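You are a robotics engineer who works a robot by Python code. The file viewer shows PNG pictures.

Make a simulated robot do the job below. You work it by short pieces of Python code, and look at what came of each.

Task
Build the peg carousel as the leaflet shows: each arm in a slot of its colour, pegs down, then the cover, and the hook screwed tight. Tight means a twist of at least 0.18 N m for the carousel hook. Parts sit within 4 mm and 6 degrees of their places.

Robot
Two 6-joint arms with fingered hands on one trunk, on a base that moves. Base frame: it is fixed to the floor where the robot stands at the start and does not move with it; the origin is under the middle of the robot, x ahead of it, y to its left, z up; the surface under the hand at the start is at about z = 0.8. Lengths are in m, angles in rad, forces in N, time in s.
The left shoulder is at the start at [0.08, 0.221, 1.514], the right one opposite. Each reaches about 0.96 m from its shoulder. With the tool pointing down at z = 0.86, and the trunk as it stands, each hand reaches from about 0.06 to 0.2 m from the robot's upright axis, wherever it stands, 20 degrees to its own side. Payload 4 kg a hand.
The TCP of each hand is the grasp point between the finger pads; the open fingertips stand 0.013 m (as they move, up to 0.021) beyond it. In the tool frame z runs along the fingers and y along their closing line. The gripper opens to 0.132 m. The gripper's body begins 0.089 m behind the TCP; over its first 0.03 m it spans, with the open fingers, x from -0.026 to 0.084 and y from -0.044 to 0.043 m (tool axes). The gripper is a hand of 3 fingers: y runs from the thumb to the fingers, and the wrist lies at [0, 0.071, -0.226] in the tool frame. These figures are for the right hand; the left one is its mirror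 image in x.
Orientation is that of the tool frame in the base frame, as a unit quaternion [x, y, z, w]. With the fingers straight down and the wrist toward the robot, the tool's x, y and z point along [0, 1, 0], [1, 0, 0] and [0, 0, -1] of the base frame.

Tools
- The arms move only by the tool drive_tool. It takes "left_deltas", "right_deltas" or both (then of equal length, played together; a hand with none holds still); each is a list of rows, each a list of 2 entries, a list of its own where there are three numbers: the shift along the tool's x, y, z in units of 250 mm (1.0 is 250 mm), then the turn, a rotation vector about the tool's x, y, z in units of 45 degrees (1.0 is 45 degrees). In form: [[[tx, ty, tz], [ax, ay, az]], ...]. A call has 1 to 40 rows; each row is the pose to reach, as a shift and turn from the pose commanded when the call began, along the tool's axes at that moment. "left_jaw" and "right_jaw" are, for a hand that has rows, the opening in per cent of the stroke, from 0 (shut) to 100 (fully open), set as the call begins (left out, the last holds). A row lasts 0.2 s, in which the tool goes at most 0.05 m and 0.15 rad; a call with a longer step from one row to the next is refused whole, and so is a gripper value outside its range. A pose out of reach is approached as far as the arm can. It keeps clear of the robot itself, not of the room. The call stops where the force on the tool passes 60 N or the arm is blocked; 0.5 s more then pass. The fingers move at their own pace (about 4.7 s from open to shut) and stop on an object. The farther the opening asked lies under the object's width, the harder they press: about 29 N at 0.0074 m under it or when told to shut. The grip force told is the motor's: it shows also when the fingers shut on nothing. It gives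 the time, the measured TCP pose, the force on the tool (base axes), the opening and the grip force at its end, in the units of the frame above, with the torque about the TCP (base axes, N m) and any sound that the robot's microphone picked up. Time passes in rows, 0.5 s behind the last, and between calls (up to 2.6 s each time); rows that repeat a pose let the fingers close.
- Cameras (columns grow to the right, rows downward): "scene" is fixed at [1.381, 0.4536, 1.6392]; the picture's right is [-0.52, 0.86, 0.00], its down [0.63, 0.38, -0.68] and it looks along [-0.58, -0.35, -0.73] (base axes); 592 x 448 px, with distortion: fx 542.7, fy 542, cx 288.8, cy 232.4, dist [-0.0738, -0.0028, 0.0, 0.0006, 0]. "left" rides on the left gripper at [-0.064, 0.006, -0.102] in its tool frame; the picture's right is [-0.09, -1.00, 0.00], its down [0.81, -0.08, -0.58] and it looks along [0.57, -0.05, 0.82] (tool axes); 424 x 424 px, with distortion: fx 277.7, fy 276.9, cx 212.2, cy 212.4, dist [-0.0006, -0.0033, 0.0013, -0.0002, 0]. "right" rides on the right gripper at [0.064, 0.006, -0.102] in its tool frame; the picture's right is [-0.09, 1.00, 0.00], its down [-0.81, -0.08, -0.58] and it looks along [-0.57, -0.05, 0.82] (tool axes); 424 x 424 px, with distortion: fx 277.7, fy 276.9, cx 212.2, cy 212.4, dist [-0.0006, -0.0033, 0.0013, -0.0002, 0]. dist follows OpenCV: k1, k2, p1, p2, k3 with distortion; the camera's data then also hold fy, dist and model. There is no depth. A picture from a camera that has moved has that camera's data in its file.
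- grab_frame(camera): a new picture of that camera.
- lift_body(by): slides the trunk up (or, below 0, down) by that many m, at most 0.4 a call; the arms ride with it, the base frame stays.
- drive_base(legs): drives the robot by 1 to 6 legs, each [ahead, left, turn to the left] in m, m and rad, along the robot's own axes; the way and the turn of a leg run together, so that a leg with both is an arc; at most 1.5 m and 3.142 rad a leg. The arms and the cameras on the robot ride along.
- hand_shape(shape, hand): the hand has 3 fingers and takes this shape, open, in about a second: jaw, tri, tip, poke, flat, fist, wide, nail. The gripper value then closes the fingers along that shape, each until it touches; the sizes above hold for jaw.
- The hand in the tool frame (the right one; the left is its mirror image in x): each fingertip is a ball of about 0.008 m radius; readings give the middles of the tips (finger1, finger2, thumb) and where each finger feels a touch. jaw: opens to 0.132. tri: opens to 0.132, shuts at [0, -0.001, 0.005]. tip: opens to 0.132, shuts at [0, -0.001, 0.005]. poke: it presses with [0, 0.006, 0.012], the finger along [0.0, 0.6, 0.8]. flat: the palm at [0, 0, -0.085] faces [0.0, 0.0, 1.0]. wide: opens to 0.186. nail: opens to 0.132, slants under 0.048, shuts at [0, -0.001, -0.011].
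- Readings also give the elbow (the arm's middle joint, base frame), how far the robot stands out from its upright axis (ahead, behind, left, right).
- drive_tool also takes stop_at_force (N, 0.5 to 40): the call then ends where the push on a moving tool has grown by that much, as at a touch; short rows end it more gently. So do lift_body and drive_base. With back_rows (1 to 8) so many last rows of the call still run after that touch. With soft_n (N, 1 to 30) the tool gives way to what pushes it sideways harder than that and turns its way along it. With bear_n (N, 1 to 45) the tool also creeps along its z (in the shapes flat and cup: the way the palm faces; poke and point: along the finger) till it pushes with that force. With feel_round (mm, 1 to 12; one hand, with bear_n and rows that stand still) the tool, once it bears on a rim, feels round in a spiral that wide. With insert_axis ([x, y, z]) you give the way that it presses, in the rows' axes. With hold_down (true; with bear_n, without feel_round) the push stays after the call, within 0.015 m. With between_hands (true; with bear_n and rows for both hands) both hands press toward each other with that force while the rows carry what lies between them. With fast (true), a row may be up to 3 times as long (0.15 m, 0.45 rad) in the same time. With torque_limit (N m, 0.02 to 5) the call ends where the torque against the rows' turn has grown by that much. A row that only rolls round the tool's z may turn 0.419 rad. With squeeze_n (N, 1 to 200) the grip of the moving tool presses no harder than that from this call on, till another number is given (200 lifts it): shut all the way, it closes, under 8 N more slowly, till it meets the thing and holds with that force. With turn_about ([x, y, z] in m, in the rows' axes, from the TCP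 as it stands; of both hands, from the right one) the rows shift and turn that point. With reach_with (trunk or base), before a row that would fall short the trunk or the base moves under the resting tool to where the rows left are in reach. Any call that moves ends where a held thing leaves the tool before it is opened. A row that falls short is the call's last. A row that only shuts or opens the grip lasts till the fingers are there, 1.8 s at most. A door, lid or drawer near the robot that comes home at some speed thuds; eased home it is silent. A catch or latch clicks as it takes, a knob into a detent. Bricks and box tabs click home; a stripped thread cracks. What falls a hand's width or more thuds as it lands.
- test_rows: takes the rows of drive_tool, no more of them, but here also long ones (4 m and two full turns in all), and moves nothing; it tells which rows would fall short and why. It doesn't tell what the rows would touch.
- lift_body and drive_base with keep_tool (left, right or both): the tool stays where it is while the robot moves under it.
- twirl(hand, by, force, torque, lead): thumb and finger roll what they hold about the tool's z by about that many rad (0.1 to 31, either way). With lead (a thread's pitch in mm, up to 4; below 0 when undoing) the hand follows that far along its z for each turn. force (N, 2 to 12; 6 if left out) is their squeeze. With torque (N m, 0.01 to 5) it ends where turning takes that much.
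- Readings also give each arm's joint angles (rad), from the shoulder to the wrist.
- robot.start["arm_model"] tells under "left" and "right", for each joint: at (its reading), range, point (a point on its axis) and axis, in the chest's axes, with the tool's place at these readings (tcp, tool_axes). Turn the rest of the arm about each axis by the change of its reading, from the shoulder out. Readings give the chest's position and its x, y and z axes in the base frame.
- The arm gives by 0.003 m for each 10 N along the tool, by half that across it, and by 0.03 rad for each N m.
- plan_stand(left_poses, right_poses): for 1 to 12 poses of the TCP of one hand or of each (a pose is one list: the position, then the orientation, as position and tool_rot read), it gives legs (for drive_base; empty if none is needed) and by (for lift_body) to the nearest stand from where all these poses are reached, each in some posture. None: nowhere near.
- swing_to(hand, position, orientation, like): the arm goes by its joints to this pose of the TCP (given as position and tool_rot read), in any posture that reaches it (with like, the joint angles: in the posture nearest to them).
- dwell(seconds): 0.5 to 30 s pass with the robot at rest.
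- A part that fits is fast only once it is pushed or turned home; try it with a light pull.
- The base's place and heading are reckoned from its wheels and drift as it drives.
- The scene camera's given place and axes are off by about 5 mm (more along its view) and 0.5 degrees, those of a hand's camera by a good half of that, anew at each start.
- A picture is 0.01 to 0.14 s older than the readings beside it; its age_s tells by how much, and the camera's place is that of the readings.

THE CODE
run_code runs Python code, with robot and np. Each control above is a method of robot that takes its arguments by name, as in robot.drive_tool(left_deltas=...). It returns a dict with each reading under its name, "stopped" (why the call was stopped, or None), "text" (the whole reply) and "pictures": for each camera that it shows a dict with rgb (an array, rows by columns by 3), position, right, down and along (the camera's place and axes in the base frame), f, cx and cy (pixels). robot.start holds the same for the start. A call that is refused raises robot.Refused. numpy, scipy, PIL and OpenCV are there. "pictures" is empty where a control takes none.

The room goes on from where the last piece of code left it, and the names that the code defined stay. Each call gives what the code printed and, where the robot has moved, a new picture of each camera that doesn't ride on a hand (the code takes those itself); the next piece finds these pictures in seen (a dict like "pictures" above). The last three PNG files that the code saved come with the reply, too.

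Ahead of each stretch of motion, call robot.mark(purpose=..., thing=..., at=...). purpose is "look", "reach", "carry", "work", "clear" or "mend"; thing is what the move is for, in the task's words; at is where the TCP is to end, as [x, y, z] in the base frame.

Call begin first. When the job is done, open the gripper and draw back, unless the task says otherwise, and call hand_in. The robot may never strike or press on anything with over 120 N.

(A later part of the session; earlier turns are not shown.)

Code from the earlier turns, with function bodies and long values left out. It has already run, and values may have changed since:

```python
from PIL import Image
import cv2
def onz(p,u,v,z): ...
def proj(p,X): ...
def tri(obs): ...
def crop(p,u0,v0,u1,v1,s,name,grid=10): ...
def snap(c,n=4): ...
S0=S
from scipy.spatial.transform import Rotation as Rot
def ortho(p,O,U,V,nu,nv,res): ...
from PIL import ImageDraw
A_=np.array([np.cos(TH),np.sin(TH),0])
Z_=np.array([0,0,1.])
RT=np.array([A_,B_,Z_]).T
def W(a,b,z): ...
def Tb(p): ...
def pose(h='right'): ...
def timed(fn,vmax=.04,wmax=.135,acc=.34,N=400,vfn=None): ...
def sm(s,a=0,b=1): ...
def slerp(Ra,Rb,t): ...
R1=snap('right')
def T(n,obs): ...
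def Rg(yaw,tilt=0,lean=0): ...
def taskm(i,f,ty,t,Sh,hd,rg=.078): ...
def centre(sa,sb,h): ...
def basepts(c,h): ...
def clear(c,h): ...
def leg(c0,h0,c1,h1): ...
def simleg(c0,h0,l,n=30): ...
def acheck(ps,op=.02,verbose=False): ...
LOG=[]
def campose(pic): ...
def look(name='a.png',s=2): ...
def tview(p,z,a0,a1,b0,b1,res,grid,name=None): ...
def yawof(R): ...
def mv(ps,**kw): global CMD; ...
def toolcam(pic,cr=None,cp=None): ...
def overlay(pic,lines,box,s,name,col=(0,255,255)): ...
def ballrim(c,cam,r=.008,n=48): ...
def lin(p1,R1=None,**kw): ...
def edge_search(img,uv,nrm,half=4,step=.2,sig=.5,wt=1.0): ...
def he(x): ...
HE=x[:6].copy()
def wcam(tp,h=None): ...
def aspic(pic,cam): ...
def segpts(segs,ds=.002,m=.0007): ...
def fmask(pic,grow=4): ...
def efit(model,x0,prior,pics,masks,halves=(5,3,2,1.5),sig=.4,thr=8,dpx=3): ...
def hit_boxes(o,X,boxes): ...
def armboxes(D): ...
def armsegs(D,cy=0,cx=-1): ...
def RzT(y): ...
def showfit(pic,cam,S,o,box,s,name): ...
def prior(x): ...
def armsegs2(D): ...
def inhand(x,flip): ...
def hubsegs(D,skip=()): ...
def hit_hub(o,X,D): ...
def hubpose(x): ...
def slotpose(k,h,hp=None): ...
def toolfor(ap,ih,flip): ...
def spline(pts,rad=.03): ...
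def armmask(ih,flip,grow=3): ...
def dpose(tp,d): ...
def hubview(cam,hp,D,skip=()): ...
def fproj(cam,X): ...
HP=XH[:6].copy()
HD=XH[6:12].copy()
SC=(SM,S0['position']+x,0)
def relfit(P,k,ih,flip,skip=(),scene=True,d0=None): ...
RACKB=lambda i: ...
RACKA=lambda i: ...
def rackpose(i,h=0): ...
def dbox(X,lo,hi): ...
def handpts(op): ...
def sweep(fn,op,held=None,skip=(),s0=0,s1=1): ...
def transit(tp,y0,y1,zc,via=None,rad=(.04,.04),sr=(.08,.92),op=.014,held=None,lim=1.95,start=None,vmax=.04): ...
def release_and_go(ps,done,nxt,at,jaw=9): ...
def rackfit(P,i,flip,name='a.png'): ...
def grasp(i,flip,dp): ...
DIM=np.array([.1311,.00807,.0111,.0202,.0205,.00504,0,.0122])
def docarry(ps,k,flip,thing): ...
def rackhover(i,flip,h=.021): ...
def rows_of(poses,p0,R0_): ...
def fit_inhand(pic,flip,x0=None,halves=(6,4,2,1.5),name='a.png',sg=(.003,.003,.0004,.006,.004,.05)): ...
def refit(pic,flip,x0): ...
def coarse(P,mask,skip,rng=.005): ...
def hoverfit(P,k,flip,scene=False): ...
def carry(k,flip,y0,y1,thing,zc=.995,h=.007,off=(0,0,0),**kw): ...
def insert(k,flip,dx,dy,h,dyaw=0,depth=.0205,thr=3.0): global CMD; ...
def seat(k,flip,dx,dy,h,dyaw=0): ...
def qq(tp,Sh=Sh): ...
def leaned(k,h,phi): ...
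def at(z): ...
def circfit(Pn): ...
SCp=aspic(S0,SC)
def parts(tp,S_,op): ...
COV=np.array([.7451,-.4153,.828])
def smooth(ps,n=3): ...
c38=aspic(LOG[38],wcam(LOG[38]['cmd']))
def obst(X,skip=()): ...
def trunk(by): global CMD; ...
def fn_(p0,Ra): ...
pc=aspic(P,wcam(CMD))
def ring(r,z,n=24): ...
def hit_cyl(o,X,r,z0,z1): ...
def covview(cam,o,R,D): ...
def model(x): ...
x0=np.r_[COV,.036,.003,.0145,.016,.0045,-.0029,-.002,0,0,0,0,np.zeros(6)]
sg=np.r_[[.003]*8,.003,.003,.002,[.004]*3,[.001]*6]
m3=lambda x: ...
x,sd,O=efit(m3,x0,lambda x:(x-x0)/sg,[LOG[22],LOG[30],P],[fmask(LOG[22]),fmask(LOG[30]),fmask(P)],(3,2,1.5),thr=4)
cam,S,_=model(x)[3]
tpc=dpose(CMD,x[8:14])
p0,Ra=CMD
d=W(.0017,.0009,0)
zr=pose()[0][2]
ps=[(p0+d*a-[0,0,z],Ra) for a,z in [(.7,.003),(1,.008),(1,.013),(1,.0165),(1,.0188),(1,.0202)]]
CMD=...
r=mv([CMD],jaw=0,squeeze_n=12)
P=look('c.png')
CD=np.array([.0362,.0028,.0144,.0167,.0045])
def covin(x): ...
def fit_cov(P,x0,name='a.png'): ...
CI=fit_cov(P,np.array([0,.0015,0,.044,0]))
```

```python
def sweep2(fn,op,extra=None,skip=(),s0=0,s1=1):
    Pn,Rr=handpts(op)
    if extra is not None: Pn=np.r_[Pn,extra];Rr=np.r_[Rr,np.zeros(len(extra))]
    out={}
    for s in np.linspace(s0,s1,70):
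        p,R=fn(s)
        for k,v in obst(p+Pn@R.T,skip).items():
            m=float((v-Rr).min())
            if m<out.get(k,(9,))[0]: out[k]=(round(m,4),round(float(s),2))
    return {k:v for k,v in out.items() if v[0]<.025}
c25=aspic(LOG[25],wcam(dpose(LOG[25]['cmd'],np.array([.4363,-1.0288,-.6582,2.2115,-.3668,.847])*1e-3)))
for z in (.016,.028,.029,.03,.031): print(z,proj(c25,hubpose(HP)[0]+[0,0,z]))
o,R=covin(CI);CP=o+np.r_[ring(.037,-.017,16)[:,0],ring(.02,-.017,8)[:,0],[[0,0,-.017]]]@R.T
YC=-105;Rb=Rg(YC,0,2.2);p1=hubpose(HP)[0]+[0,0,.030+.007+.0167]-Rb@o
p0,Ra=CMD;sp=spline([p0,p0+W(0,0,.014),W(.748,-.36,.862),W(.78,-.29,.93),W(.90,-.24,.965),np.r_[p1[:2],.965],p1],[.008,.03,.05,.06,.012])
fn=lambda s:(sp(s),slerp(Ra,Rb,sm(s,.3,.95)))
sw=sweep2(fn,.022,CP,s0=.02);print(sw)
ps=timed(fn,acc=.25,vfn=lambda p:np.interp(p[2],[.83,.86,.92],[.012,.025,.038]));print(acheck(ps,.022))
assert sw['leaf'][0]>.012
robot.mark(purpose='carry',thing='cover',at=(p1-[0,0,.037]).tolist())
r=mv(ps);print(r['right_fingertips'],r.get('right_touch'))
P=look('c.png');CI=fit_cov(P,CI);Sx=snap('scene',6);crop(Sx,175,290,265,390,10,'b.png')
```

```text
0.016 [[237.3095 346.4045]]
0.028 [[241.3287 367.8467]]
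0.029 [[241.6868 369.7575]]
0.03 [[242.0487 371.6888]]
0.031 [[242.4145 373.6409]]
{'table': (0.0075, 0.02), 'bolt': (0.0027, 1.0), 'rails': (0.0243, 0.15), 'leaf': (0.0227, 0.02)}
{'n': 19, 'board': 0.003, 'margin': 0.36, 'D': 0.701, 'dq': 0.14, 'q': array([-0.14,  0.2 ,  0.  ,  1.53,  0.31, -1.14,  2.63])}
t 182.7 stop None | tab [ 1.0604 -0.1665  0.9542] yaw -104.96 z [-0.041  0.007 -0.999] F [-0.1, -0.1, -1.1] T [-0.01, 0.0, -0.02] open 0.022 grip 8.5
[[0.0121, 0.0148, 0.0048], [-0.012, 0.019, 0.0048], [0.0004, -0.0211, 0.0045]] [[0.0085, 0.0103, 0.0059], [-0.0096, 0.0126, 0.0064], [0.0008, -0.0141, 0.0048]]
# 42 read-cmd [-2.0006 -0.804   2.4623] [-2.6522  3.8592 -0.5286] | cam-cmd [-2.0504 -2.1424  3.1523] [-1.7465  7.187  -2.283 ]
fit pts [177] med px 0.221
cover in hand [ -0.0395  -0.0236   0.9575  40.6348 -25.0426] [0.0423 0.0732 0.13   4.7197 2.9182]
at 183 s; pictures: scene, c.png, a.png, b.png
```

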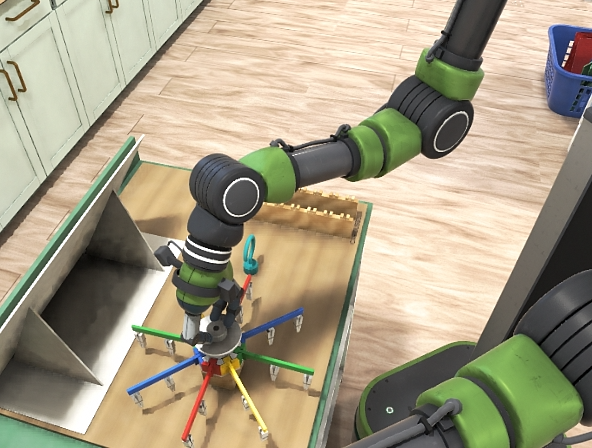

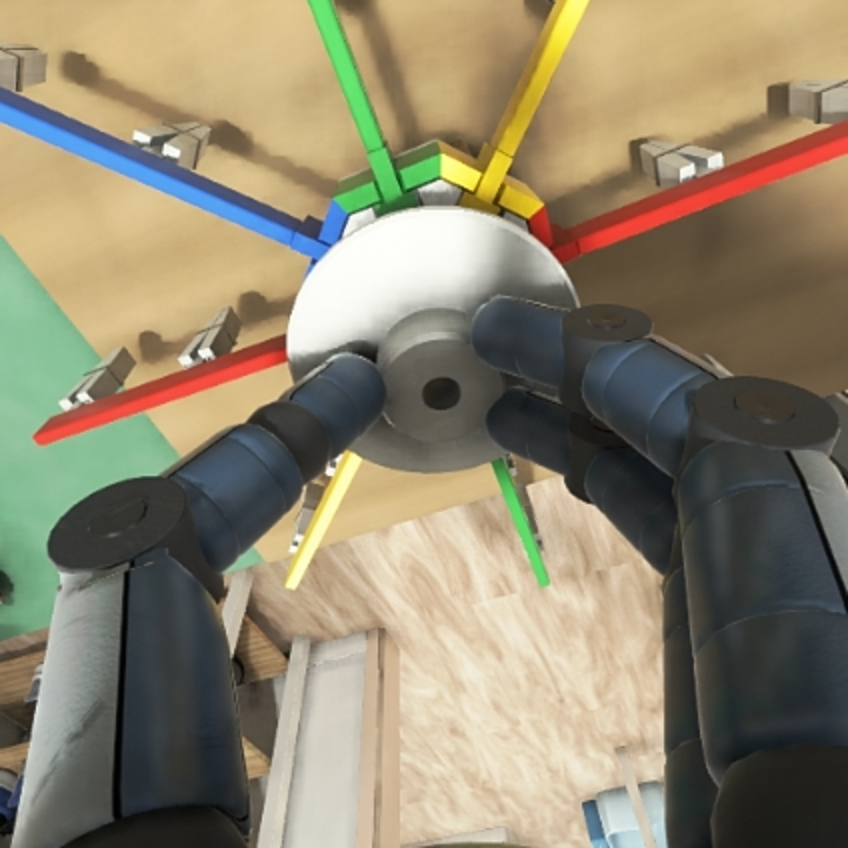

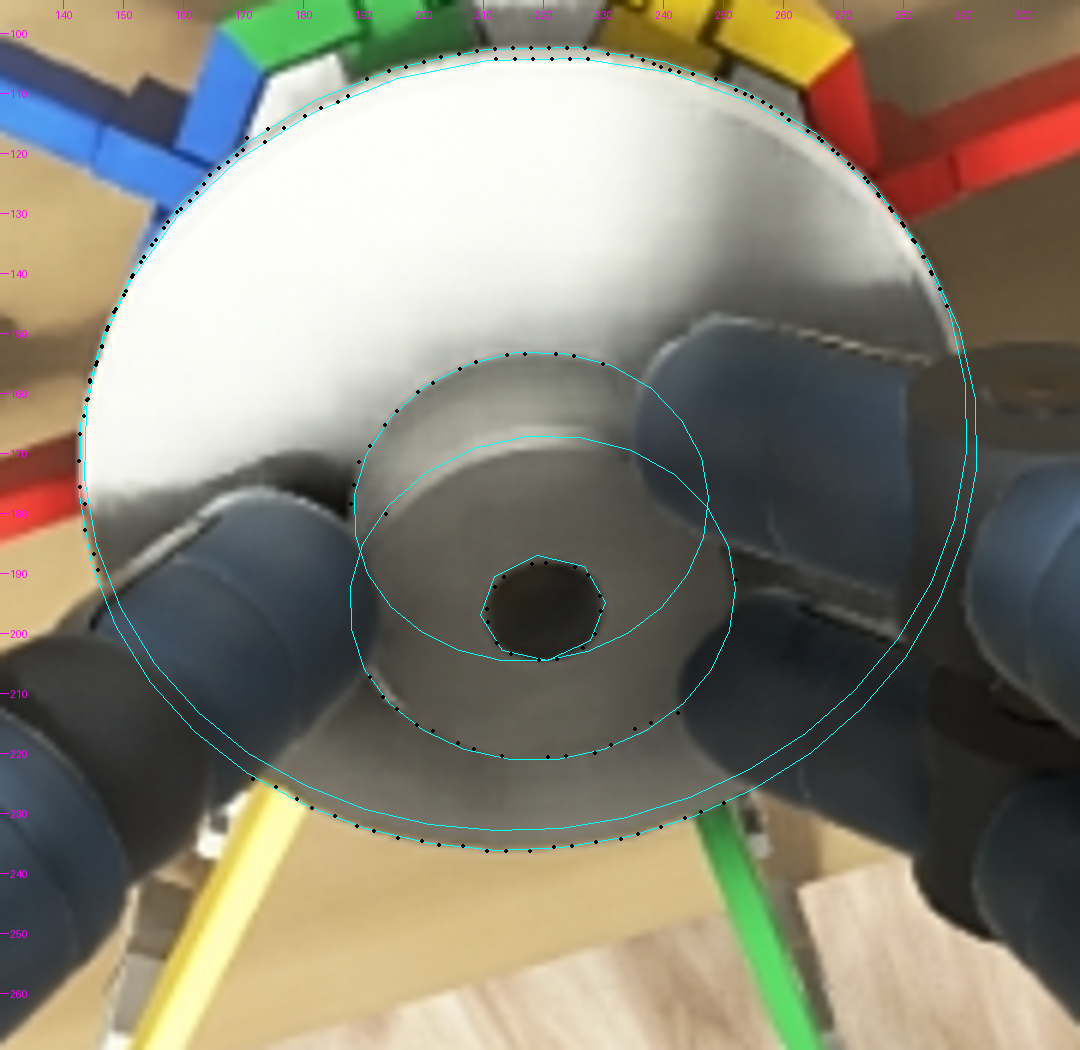

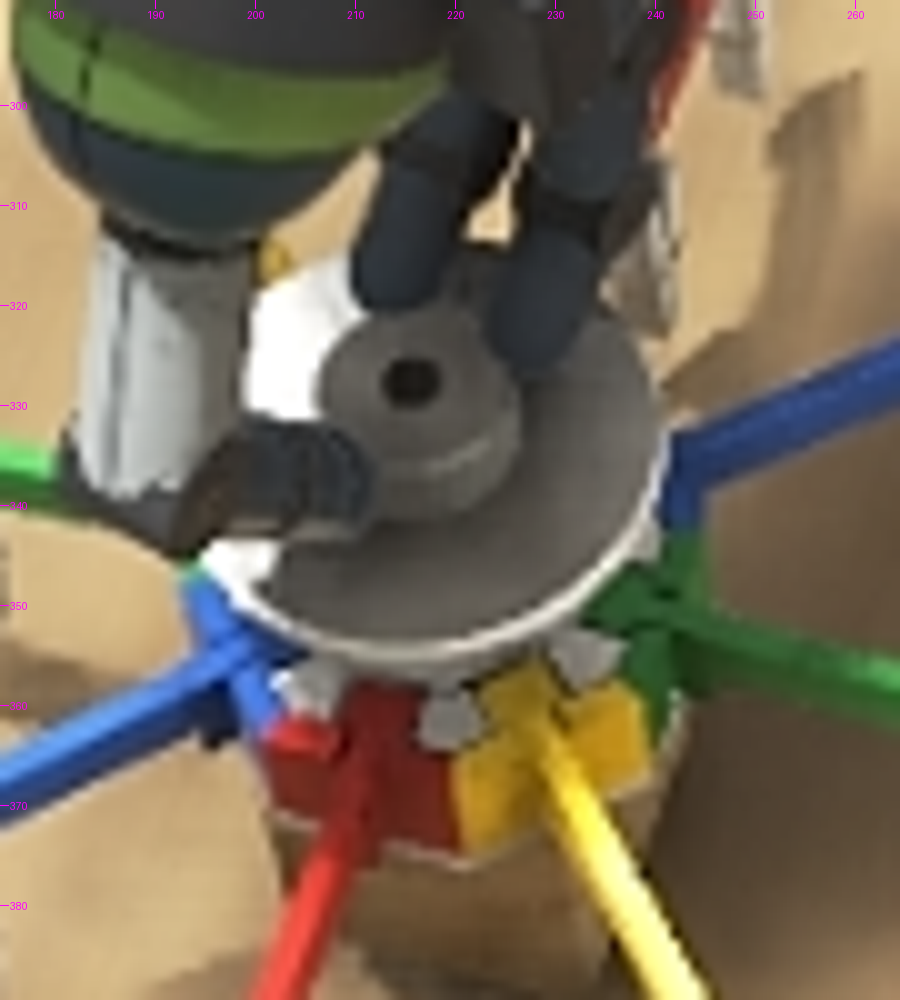

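```python
def covmask(CI,grow=3):
    o,R=covin(CI);m=np.zeros((424,424),np.uint8)
    X=np.r_[ring(CD[0],-CD[3])[:,0],ring(CD[0],CD[1]-CD[3])[:,0]]
    cv2.fillConvexPoly(m,cv2.convexHull(fproj(he(HE),o+X@R.T).round().astype(np.int32)),1);return cv2.dilate(m,np.ones((2*grow+1,)*2,np.uint8))>0
BARS=np.array([[(-.016,s*.0025,0),(-.131,s*.0025,0)] for s in (-1,1)]+[[(-.022,s*.0025,-.0122),(-.131,s*.0025,-.0122)] for s in (-1,1)]+[[(-.1311,-.0025,0),(-.1311,.0025,0)]])
def fullfit(P,mask,extra=None,name='a.png',d0=None):
    def model(x):
        cam=wcam(dpose(P['cmd'],x[:6]));_,S,vis=hubview(cam,HP,HD,range(8));SS=[S];fr=[]
        for k in range(8):
            o,R=slotpose(k,0);R=R@Rot.from_rotvec([0,x[6+2*k],x[7+2*k]]).as_matrix();fr.append((o,R));SS.append(o+BARS@R.T)
        ho,hR=hubpose(HP)
        def v2(X):
            far=np.linalg.norm((X-ho)[:,:2],axis=1)>.043
            a=~np.any([hit_boxes((cam[1]-o)@R,(X-o)@R,armboxes(DIM)) for o,R in fr],0)
            ok=np.where(far,a,vis(X))
            return ok if extra is None else ok&extra(cam,X)
        return [(cam,np.concatenate(SS),v2)]
    x0=np.r_[coarse(P,mask,range(8)) if d0 is None else d0,[-.025,0]*8];sg=np.r_[.003,.003,.0015,[.004]*3,[.015,.02]*8]
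    x,sd,O=efit(model,x0,lambda x:(x-x0)/sg,[P],[mask],(3,2,1.5))
    print('dpose',x[:6]*1e3,sd[:6]*1e3,'\narms pitch',x[6::2]*1e3,'\narms yaw',x[7::2]*1e3)
    cam,S,_=model(x)[0];showfit(P,cam,S,O[0],(100,20,340,200),5,name);return x[:6]
dp=fullfit(P,fmask(P)|covmask(CI))
tpc=dpose(CMD,dp);o,R=covin(CI);ho=hubpose(HP)[0]
top=tpc[0]+tpc[1]@o;bot=top+tpc[1]@R@[0,0,-.0167]
print('top',Tb(top-ho)*1e3,'bottom',Tb(bot-ho)*1e3)
g=Sx['rgb'].astype(float).mean(2)[323:333,211:221];w=np.clip(np.median(g)-5-g,0,None);vv,uu=np.mgrid[323:333,211:221];us,vs=(w*uu).sum()/w.sum(),(w*vv).sum()/w.sum();print(us,vs)
X,err=tri([(SCp,us,vs),(aspic(P,wcam(tpc)),220.1,196.3)]);print('tri top',Tb(X-ho)*1e3,err)
```

```text
coarse [29.608   0.0006 -0.0014]
fit pts [406] med px 0.152
dpose [ 0.7858 -1.8914  1.8908  0.7758 -0.8124  0.2592] [0.1848 0.1608 0.2758 3.0766 2.3525 1.7442] 
arms pitch [-97.8559  -2.4979 -45.0604 -25.     -79.7053 -31.016  -29.7091 -90.9778] 
arms yaw [ 25.058   -9.7132   2.491    0.     -14.9504  11.2873   9.536   11.2456]
top [ 0.9637 -1.7715 55.9309] bottom [ 0.9075 -2.1754 39.2358]
215.6625251846877 327.7478173270651
tri top [ 1.4     0.5331 52.5214] [array([-0.1,  0. ]), array([0.2, 0.1])]
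at 183 s; pictures: a.png
```

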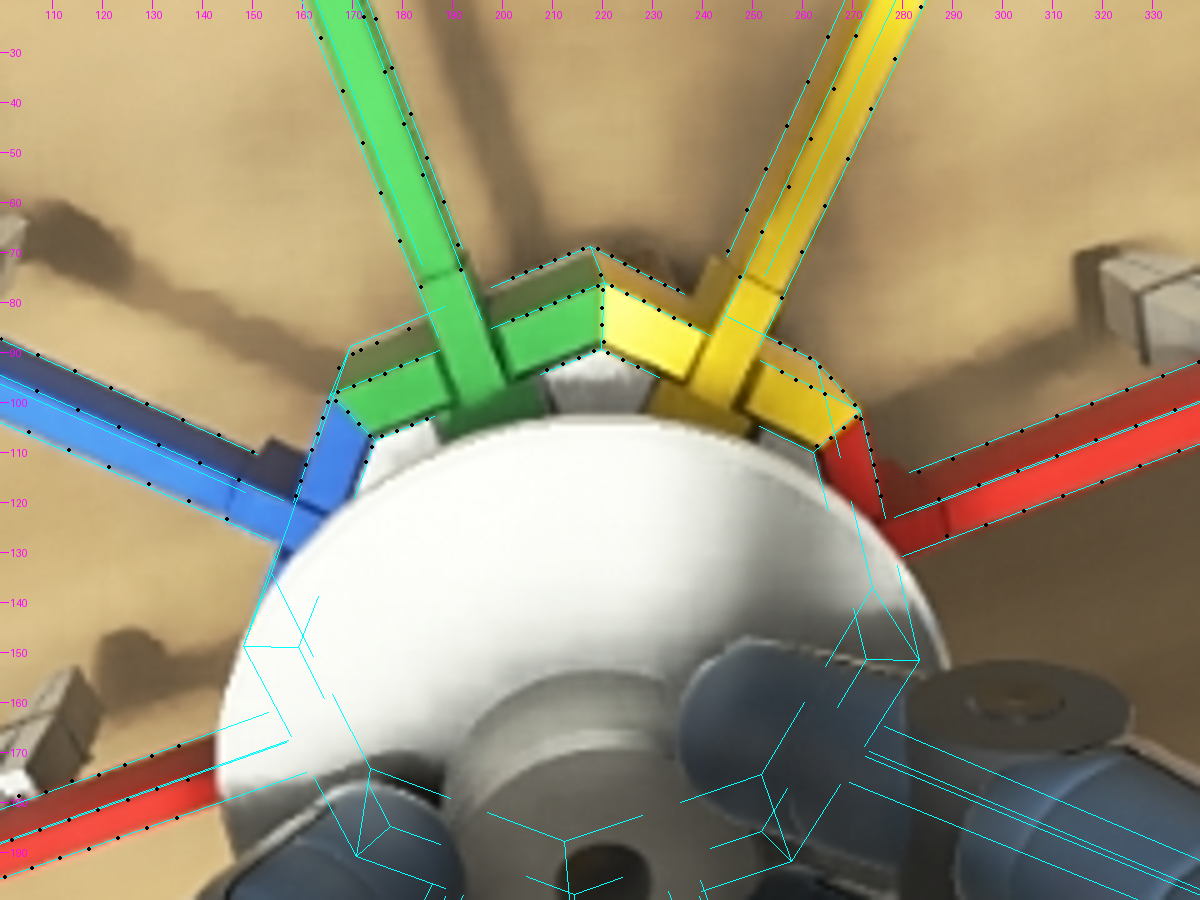

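```python
def outline(pic,cam,c,z,r,a0,a1,half=2.5):
    t=np.radians(np.linspace(a0,a1,60));X=np.array([W(c[0]+r*np.cos(a),c[1]+r*np.sin(a),z) for a in t]);uv=fproj(cam,X)
    d=np.gradient(uv,axis=0);n=np.c_[-d[:,1],d[:,0]];n/=np.linalg.norm(n,axis=1)[:,None]
    off,sg=edge_search(pic['rgb'].astype(float),uv,n,half);e=(uv+off[:,None]*n)[sg>8]
    return np.array([Tb(onz(aspic(pic,cam),*q,z)) for q in e])
Q=outline(S0,SC,COV,.813,.036,0,360);print('on table',circfit(Q))
tview(aspic(Sx,SC),HP[2]+.039,HP[0]-.05,HP[0]+.05,HP[1]-.05,HP[1]+.05,.0001,.01,'a.png')
tview(aspic(S0,SC),.813,.695,.795,-.465,-.365,.0001,.01,'b.png')
print(HP)
```

```text
on table (array([ 0.7447, -0.4153]), np.float64(0.03727498740377373))
[ 1.0622 -0.1658  0.8967  0.0012 -0.002  -0.0039]
at 183 s; pictures: a.png, b.png
```

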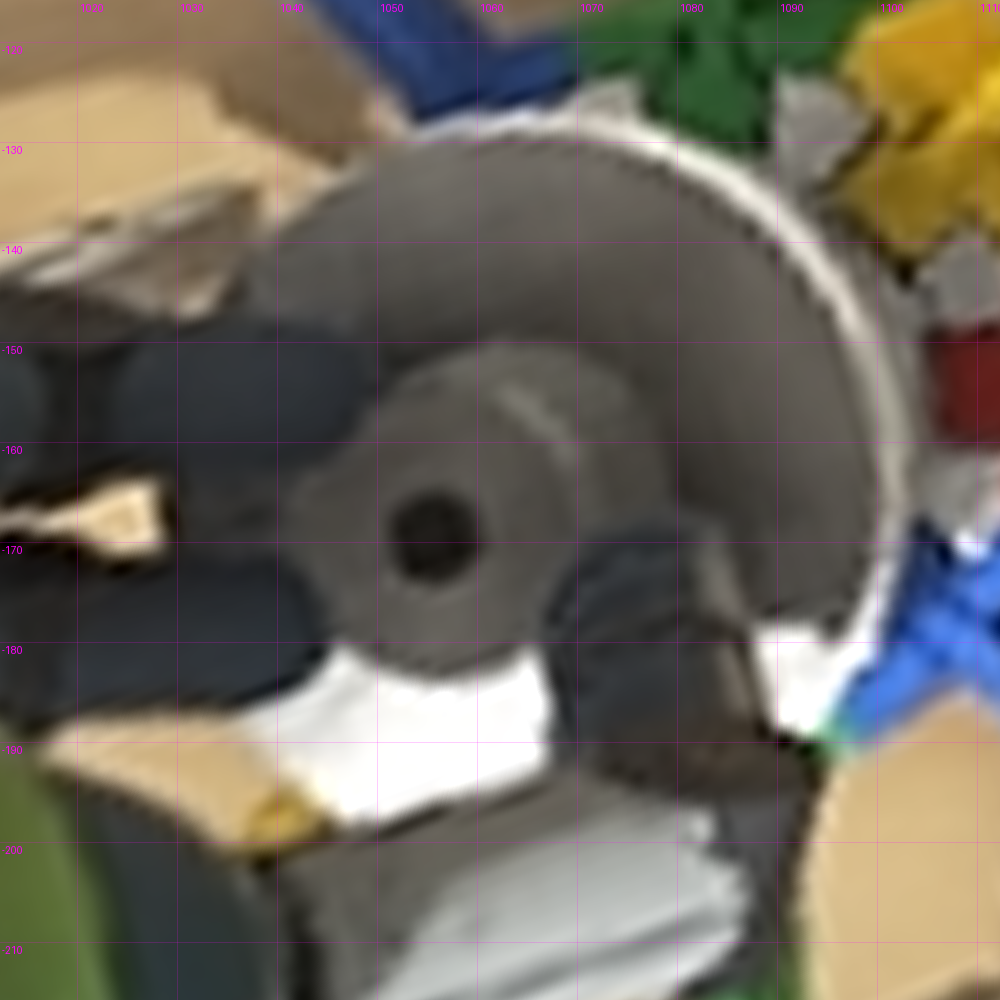

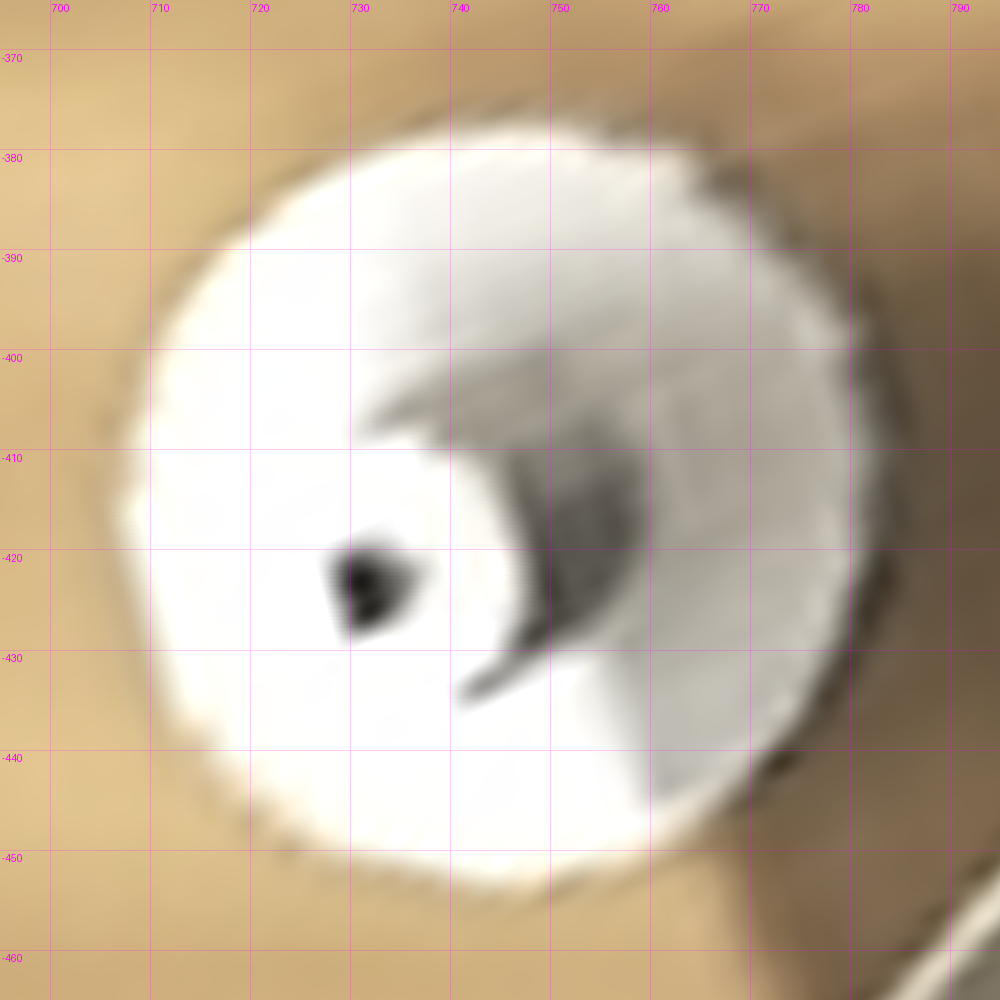

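```python
CD=CD*1.031;CI=fit_cov(P,CI+[-.002,0,.003,0,0]);o,R=covin(CI)
bot=tpc[0]+tpc[1]@(o+R@[0,0,-CD[3]]);e=Tb(bot-ho);up=tpc[1]@R[:,2];print(e*1e3,Tb(up))
p0,Ra=CMD;hb=p0+Ra@(o+R@[0,0,-CD[3]]);Q=Rot.from_rotvec(.8*np.cross(up,Z_)).as_matrix();p1=hb+Q@(p0-hb)-W(e[0]*.8,e[1]*.8,0);R1_=Q@Ra
h=e[2]-.0283;zr=pose()[0][2]
zs=[h*.25,h*.5,h*.75,h,h+.001,h+.0025,h+.005,h+.009,h+.013,h+.017,h+.021,h+.0245,h+.027,h+.0285]
r=mv([(p1-[0,0,z],R1_) for z in zs],stop_at_force=2.5);print(r.get('right_touch'))
if r['stopped']: CMD=(p1+[0,0,pose()[0][2]-zr-.0005],R1_)
P=look('c.png');CI2=fit_cov(P,CI);dp=fullfit(P,fmask(P)|covmask(CI2));tpc=dpose(CMD,dp);o,R=covin(CI2);print('bottom',Tb(tpc[0]+tpc[1]@(o+R@[0,0,-CD[3]])-ho)*1e3,Tb(tpc[1]@R[:,2]))
crop(snap('scene',6),175,290,265,390,10,'b.png')
```

```text
fit pts [178] med px 0.225
cover in hand [ -2.087   -0.099    4.2371  40.9112 -25.1797] [0.0437 0.0758 0.1342 4.741  2.9165]
[ 1.3946 -0.1988 35.4399] [0.0031 0.0244 0.9997]
t 185.4 stop stopped in row 11 (right hand): the force on the tool changed by as much as was asked; the commanded pose now lies on the row's line, as far along as the tool got | tab [ 1.0578 -0.1672  0.9317] yaw -104.82 z [-0.039  0.024 -0.999] F [1.1, -0.3, -0.7] T [-0.02, -0.01, -0.01] open 0.0216 grip 7.8
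STOPPED stopped in row 11 (right hand): the force on the tool changed by as much as was asked; the commanded pose now lies on the row's line, as far along as the tool got
[[0.0074, 0.0112, 0.0059], [-0.009, 0.013, 0.0077], [0.0001, -0.0152, 0.0051]]
# 43 read-cmd [-3.4293 -1.2521  2.9987] [-2.7147  6.4061 -2.899 ] | cam-cmd [-3.7795 -1.2245  3.6744] [-3.1251  9.6753 -2.57  ]
fit pts [178] med px 0.233
cover in hand [ -2.0531  -0.3953   4.5486  47.8225 -30.1502] [0.0489 0.0725 0.1303 4.3063 2.9837]
coarse [29.43   -0.0006 -0.0018]
fit pts [383] med px 0.134
dpose [-0.6909 -2.1248  2.5473  1.1296 -0.6022  3.6893] [0.1176 0.1107 0.262  2.8838 2.1521 1.7142] 
arms pitch [-55.6205 -35.9117 -41.1917 -25.     -53.2432 -84.9234 -30.7695 -99.3057] 
arms yaw [10.419  -2.9665  1.2649 -0.     -7.1366 -1.7396  3.1852 17.4126]
bottom [-0.828  -0.4984 12.7734] [-0.0049  0.0119  0.9999]
at 185 s; pictures: scene, c.png, a.png, b.png
```

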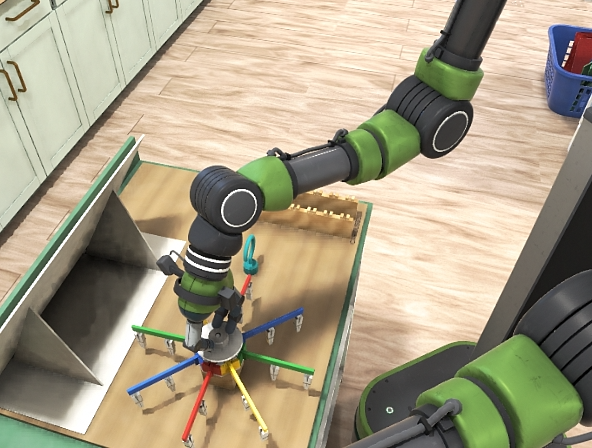

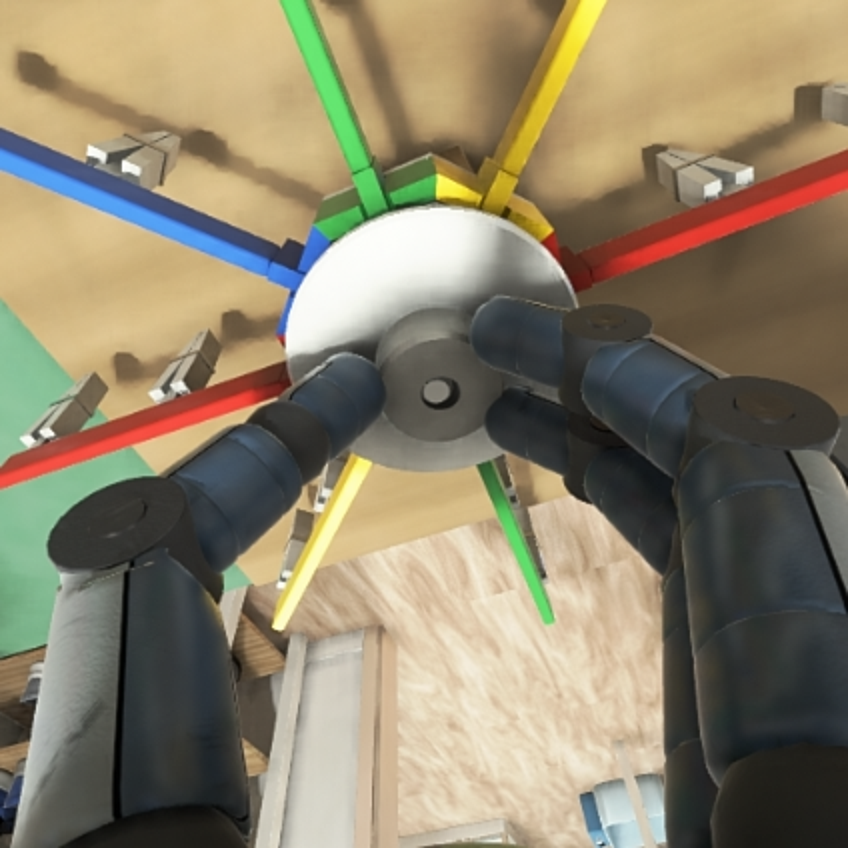

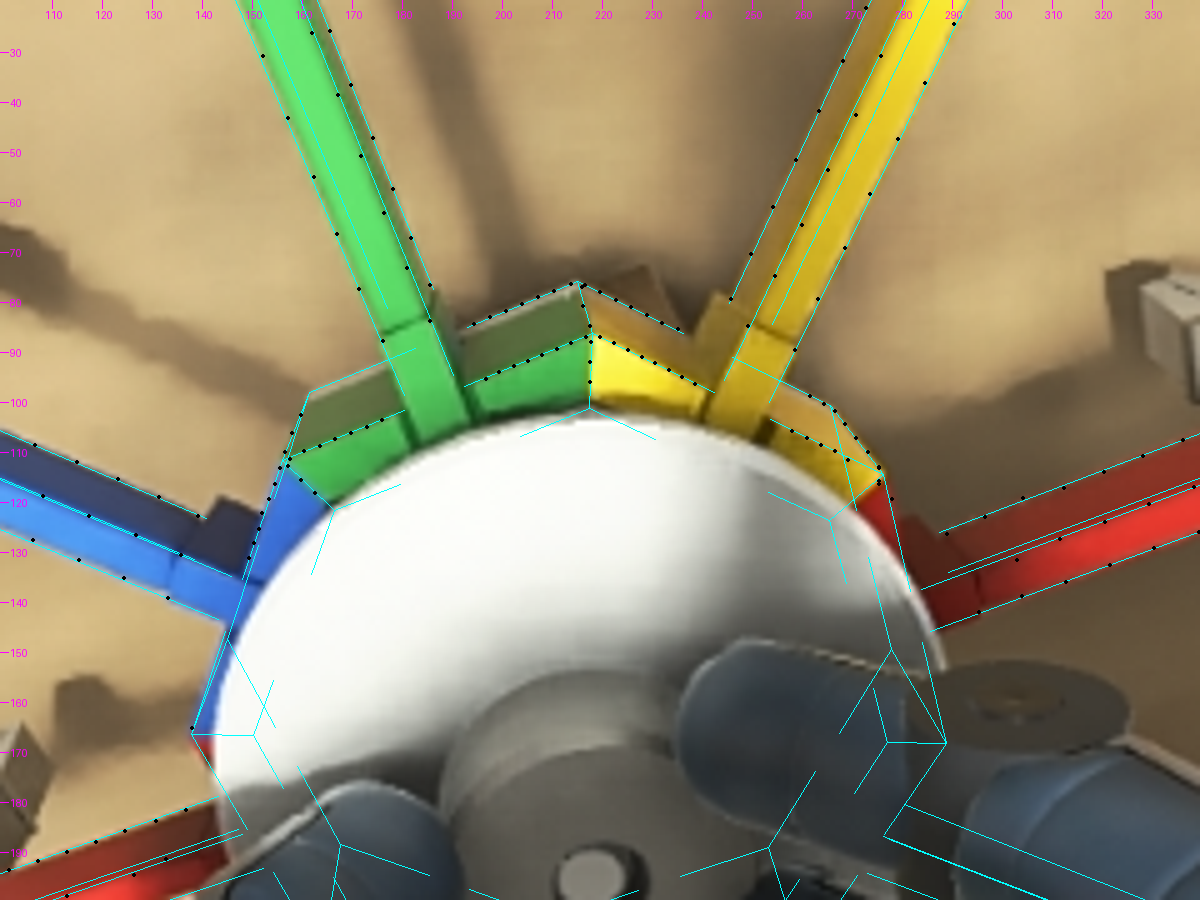

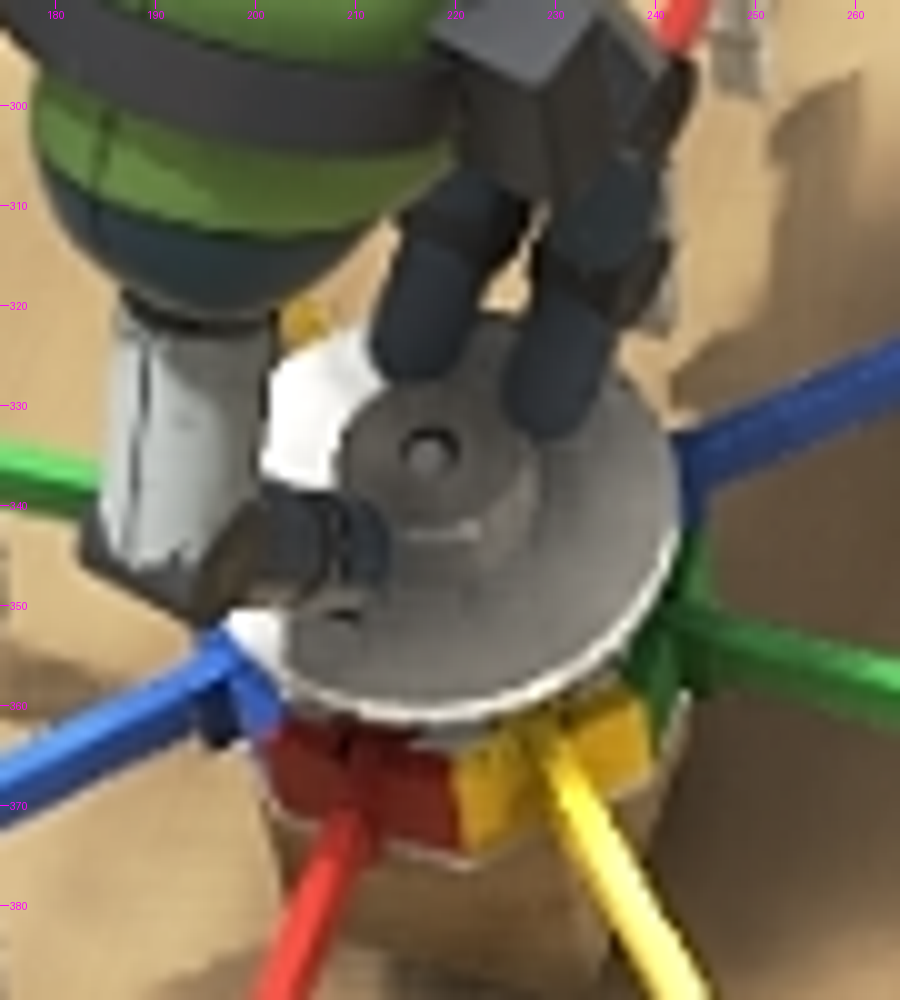

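```python
p1=CMD[0]+W(.0005,.0003,0);zr=pose()[0][2];R1_=CMD[1]
r=mv([(p1-[0,0,z],R1_) for z in (.002,.005,.008,.0105,.012,.013)],stop_at_force=4);print(r.get('right_touch'))
if r['stopped']: CMD=(p1+[0,0,pose()[0][2]-zr],R1_)
P=look('c.png');CI2=fit_cov(P,CI2);dp=fullfit(P,fmask(P)|covmask(CI2),d0=dp);tpc=dpose(CMD,dp);o,R=covin(CI2);print('bottom',Tb(tpc[0]+tpc[1]@(o+R@[0,0,-CD[3]])-ho)*1e3,Tb(tpc[1]@R[:,2]))
crop(snap('scene',6),175,290,265,390,10,'b.png')
```

```text
t 187.3 stop None | tab [ 1.0582 -0.1661  0.9213] yaw -104.82 z [-0.042  0.025 -0.999] F [-0.8, -0.7, 3.7] T [-0.02, 0.01, 0.01] open 0.0218 grip 11.9
[[0.0081, 0.0121, 0.0055], [-0.0089, 0.0133, 0.0065], [0.0014, -0.0137, 0.0042]]
# 44 read-cmd [-3.5965 -0.3992  5.5987] [-5.5416  6.3783 -2.8719] | cam-cmd [-5.0086 -1.4084  6.4446] [-3.8076  8.6247 -3.5674]
fit pts [176] med px 0.265
cover in hand [ -1.8749  -0.3025   4.0983  32.8946 -14.5378] [0.0486 0.0826 0.1271 4.8333 3.0322]
fit pts [374] med px 0.125
dpose [-0.7353 -2.2635  3.6055  0.5074 -0.2716  7.1385] [0.0779 0.075  0.195  2.4629 1.838  1.3427] 
arms pitch [ -61.2804  -39.9138  -41.4896  -25.      -62.7475  -80.3762  -31.1333 -104.6495] 
arms yaw [ 11.8407  -1.2422   1.0249  -0.     -12.2745  -1.6905   3.5239  19.8008]
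bottom [-0.6813 -0.1791  1.2799] [ 0.0062 -0.0068  1.    ]
at 187 s; pictures: scene, c.png, a.png, b.png
```

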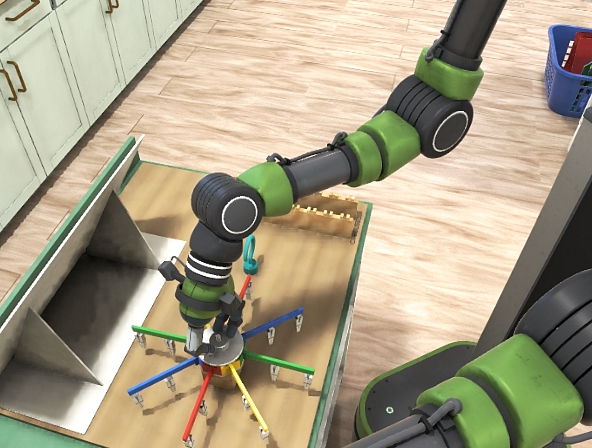

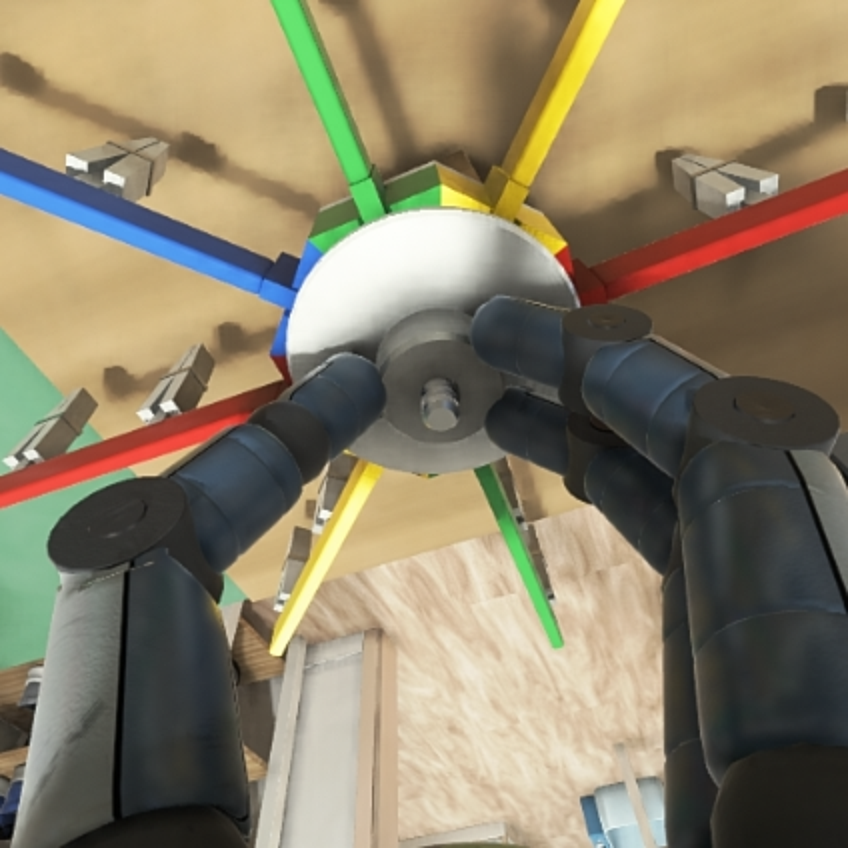

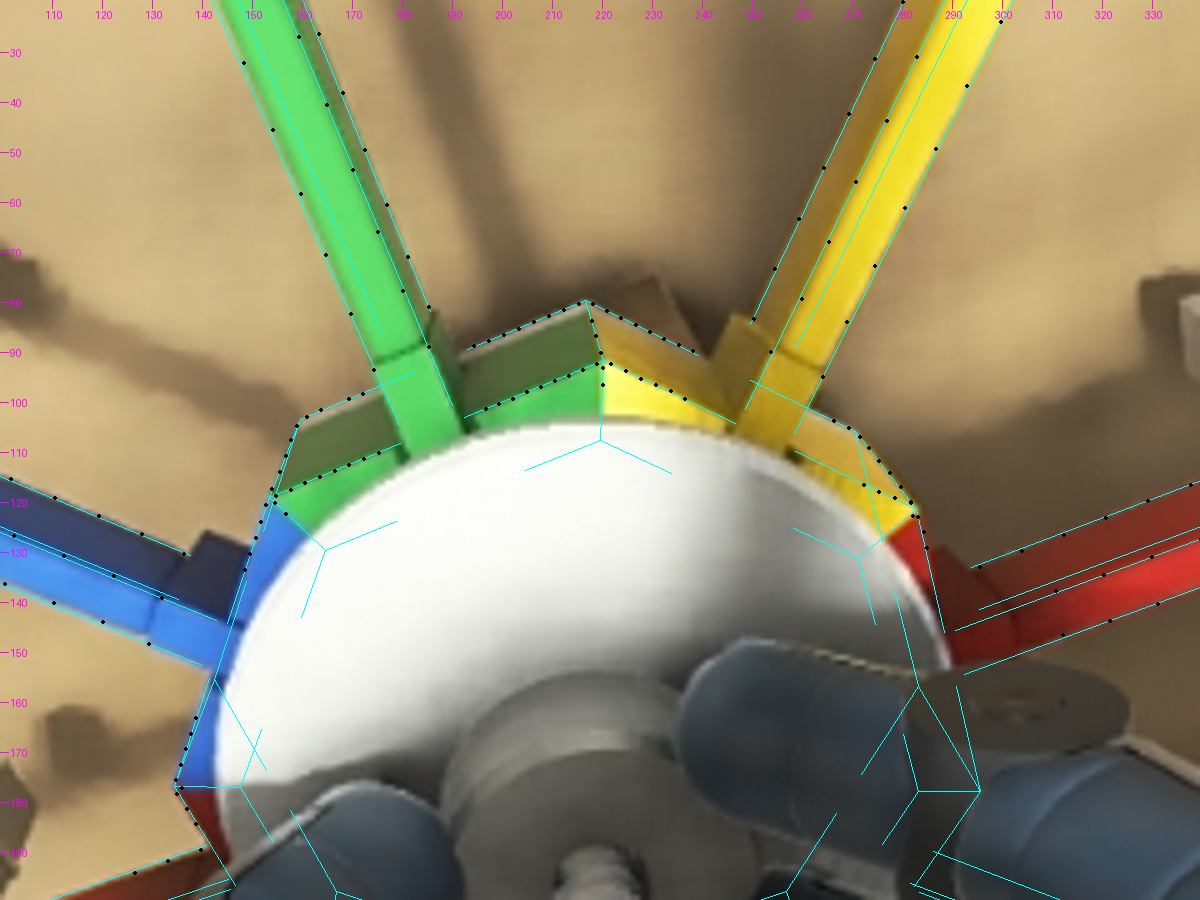

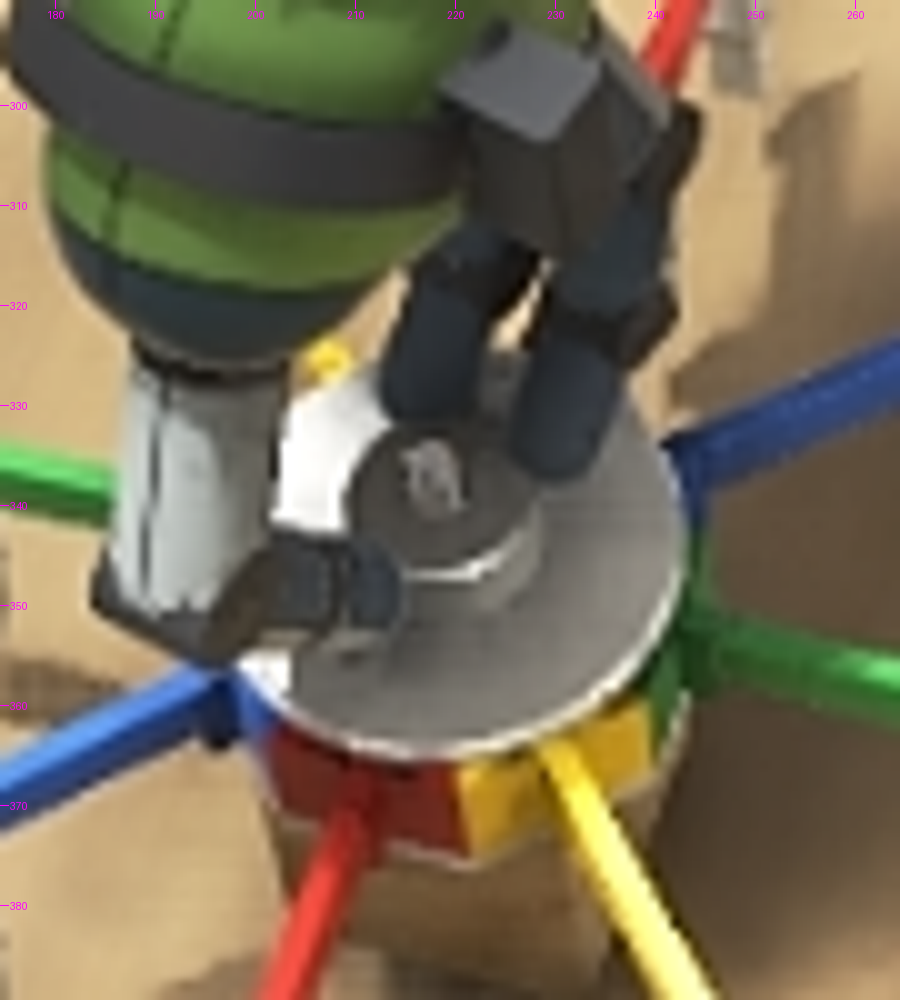

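```python
c2=aspic(LOG[2],wcam(LOG[2]['cmd']));c39=aspic(LOG[39],wcam(dpose(LOG[38]['cmd'],np.array([-6.5323,2.1949,.677,-3.4756,2.2019,10.2855])*1e-3)))
crop(LOG[2],215,265,280,395,8,'a.png')
def side(pic,b,a0,z1=.92,name=None):
    im=Image.fromarray(ortho(pic,W(a0,b,z1),A_,-Z_,500,700,.0002));d=ImageDraw.Draw(im,'RGBA')
    for i in range(10): d.line([i*50,0,i*50,700],fill=(255,0,255,60));d.text((i*50+2,2),f'{(a0+i*.01)*1e3:.0f}',fill=(255,0,255))
    for i in range(14): d.line([0,i*50,500,i*50],fill=(255,0,255,60));d.text((2,i*50+2),f'{(z1-i*.01)*1e3:.0f}',fill=(255,0,255))
    return np.array(im)
X=T('stem foot',[(c2,248.7,309.5),(SCp,249.7,262.5),(c38,205.6,172.5)])
b=Tb(X)[1]
Image.fromarray(np.hstack([side(R1,-.1927,.78),side(c38,b,.79),side(SCp,b,.79)])).save('b.png')
crop(LOG[38],180,145,240,220,14,'c.png')
```

```text
stem foot [ 0.8362 -0.1916  0.8323] [array([-0.6, -2.4]), array([-0.1, -0.6]), array([-0.5,  1.8])]
at 187 s; pictures: a.png, b.png, c.png
```

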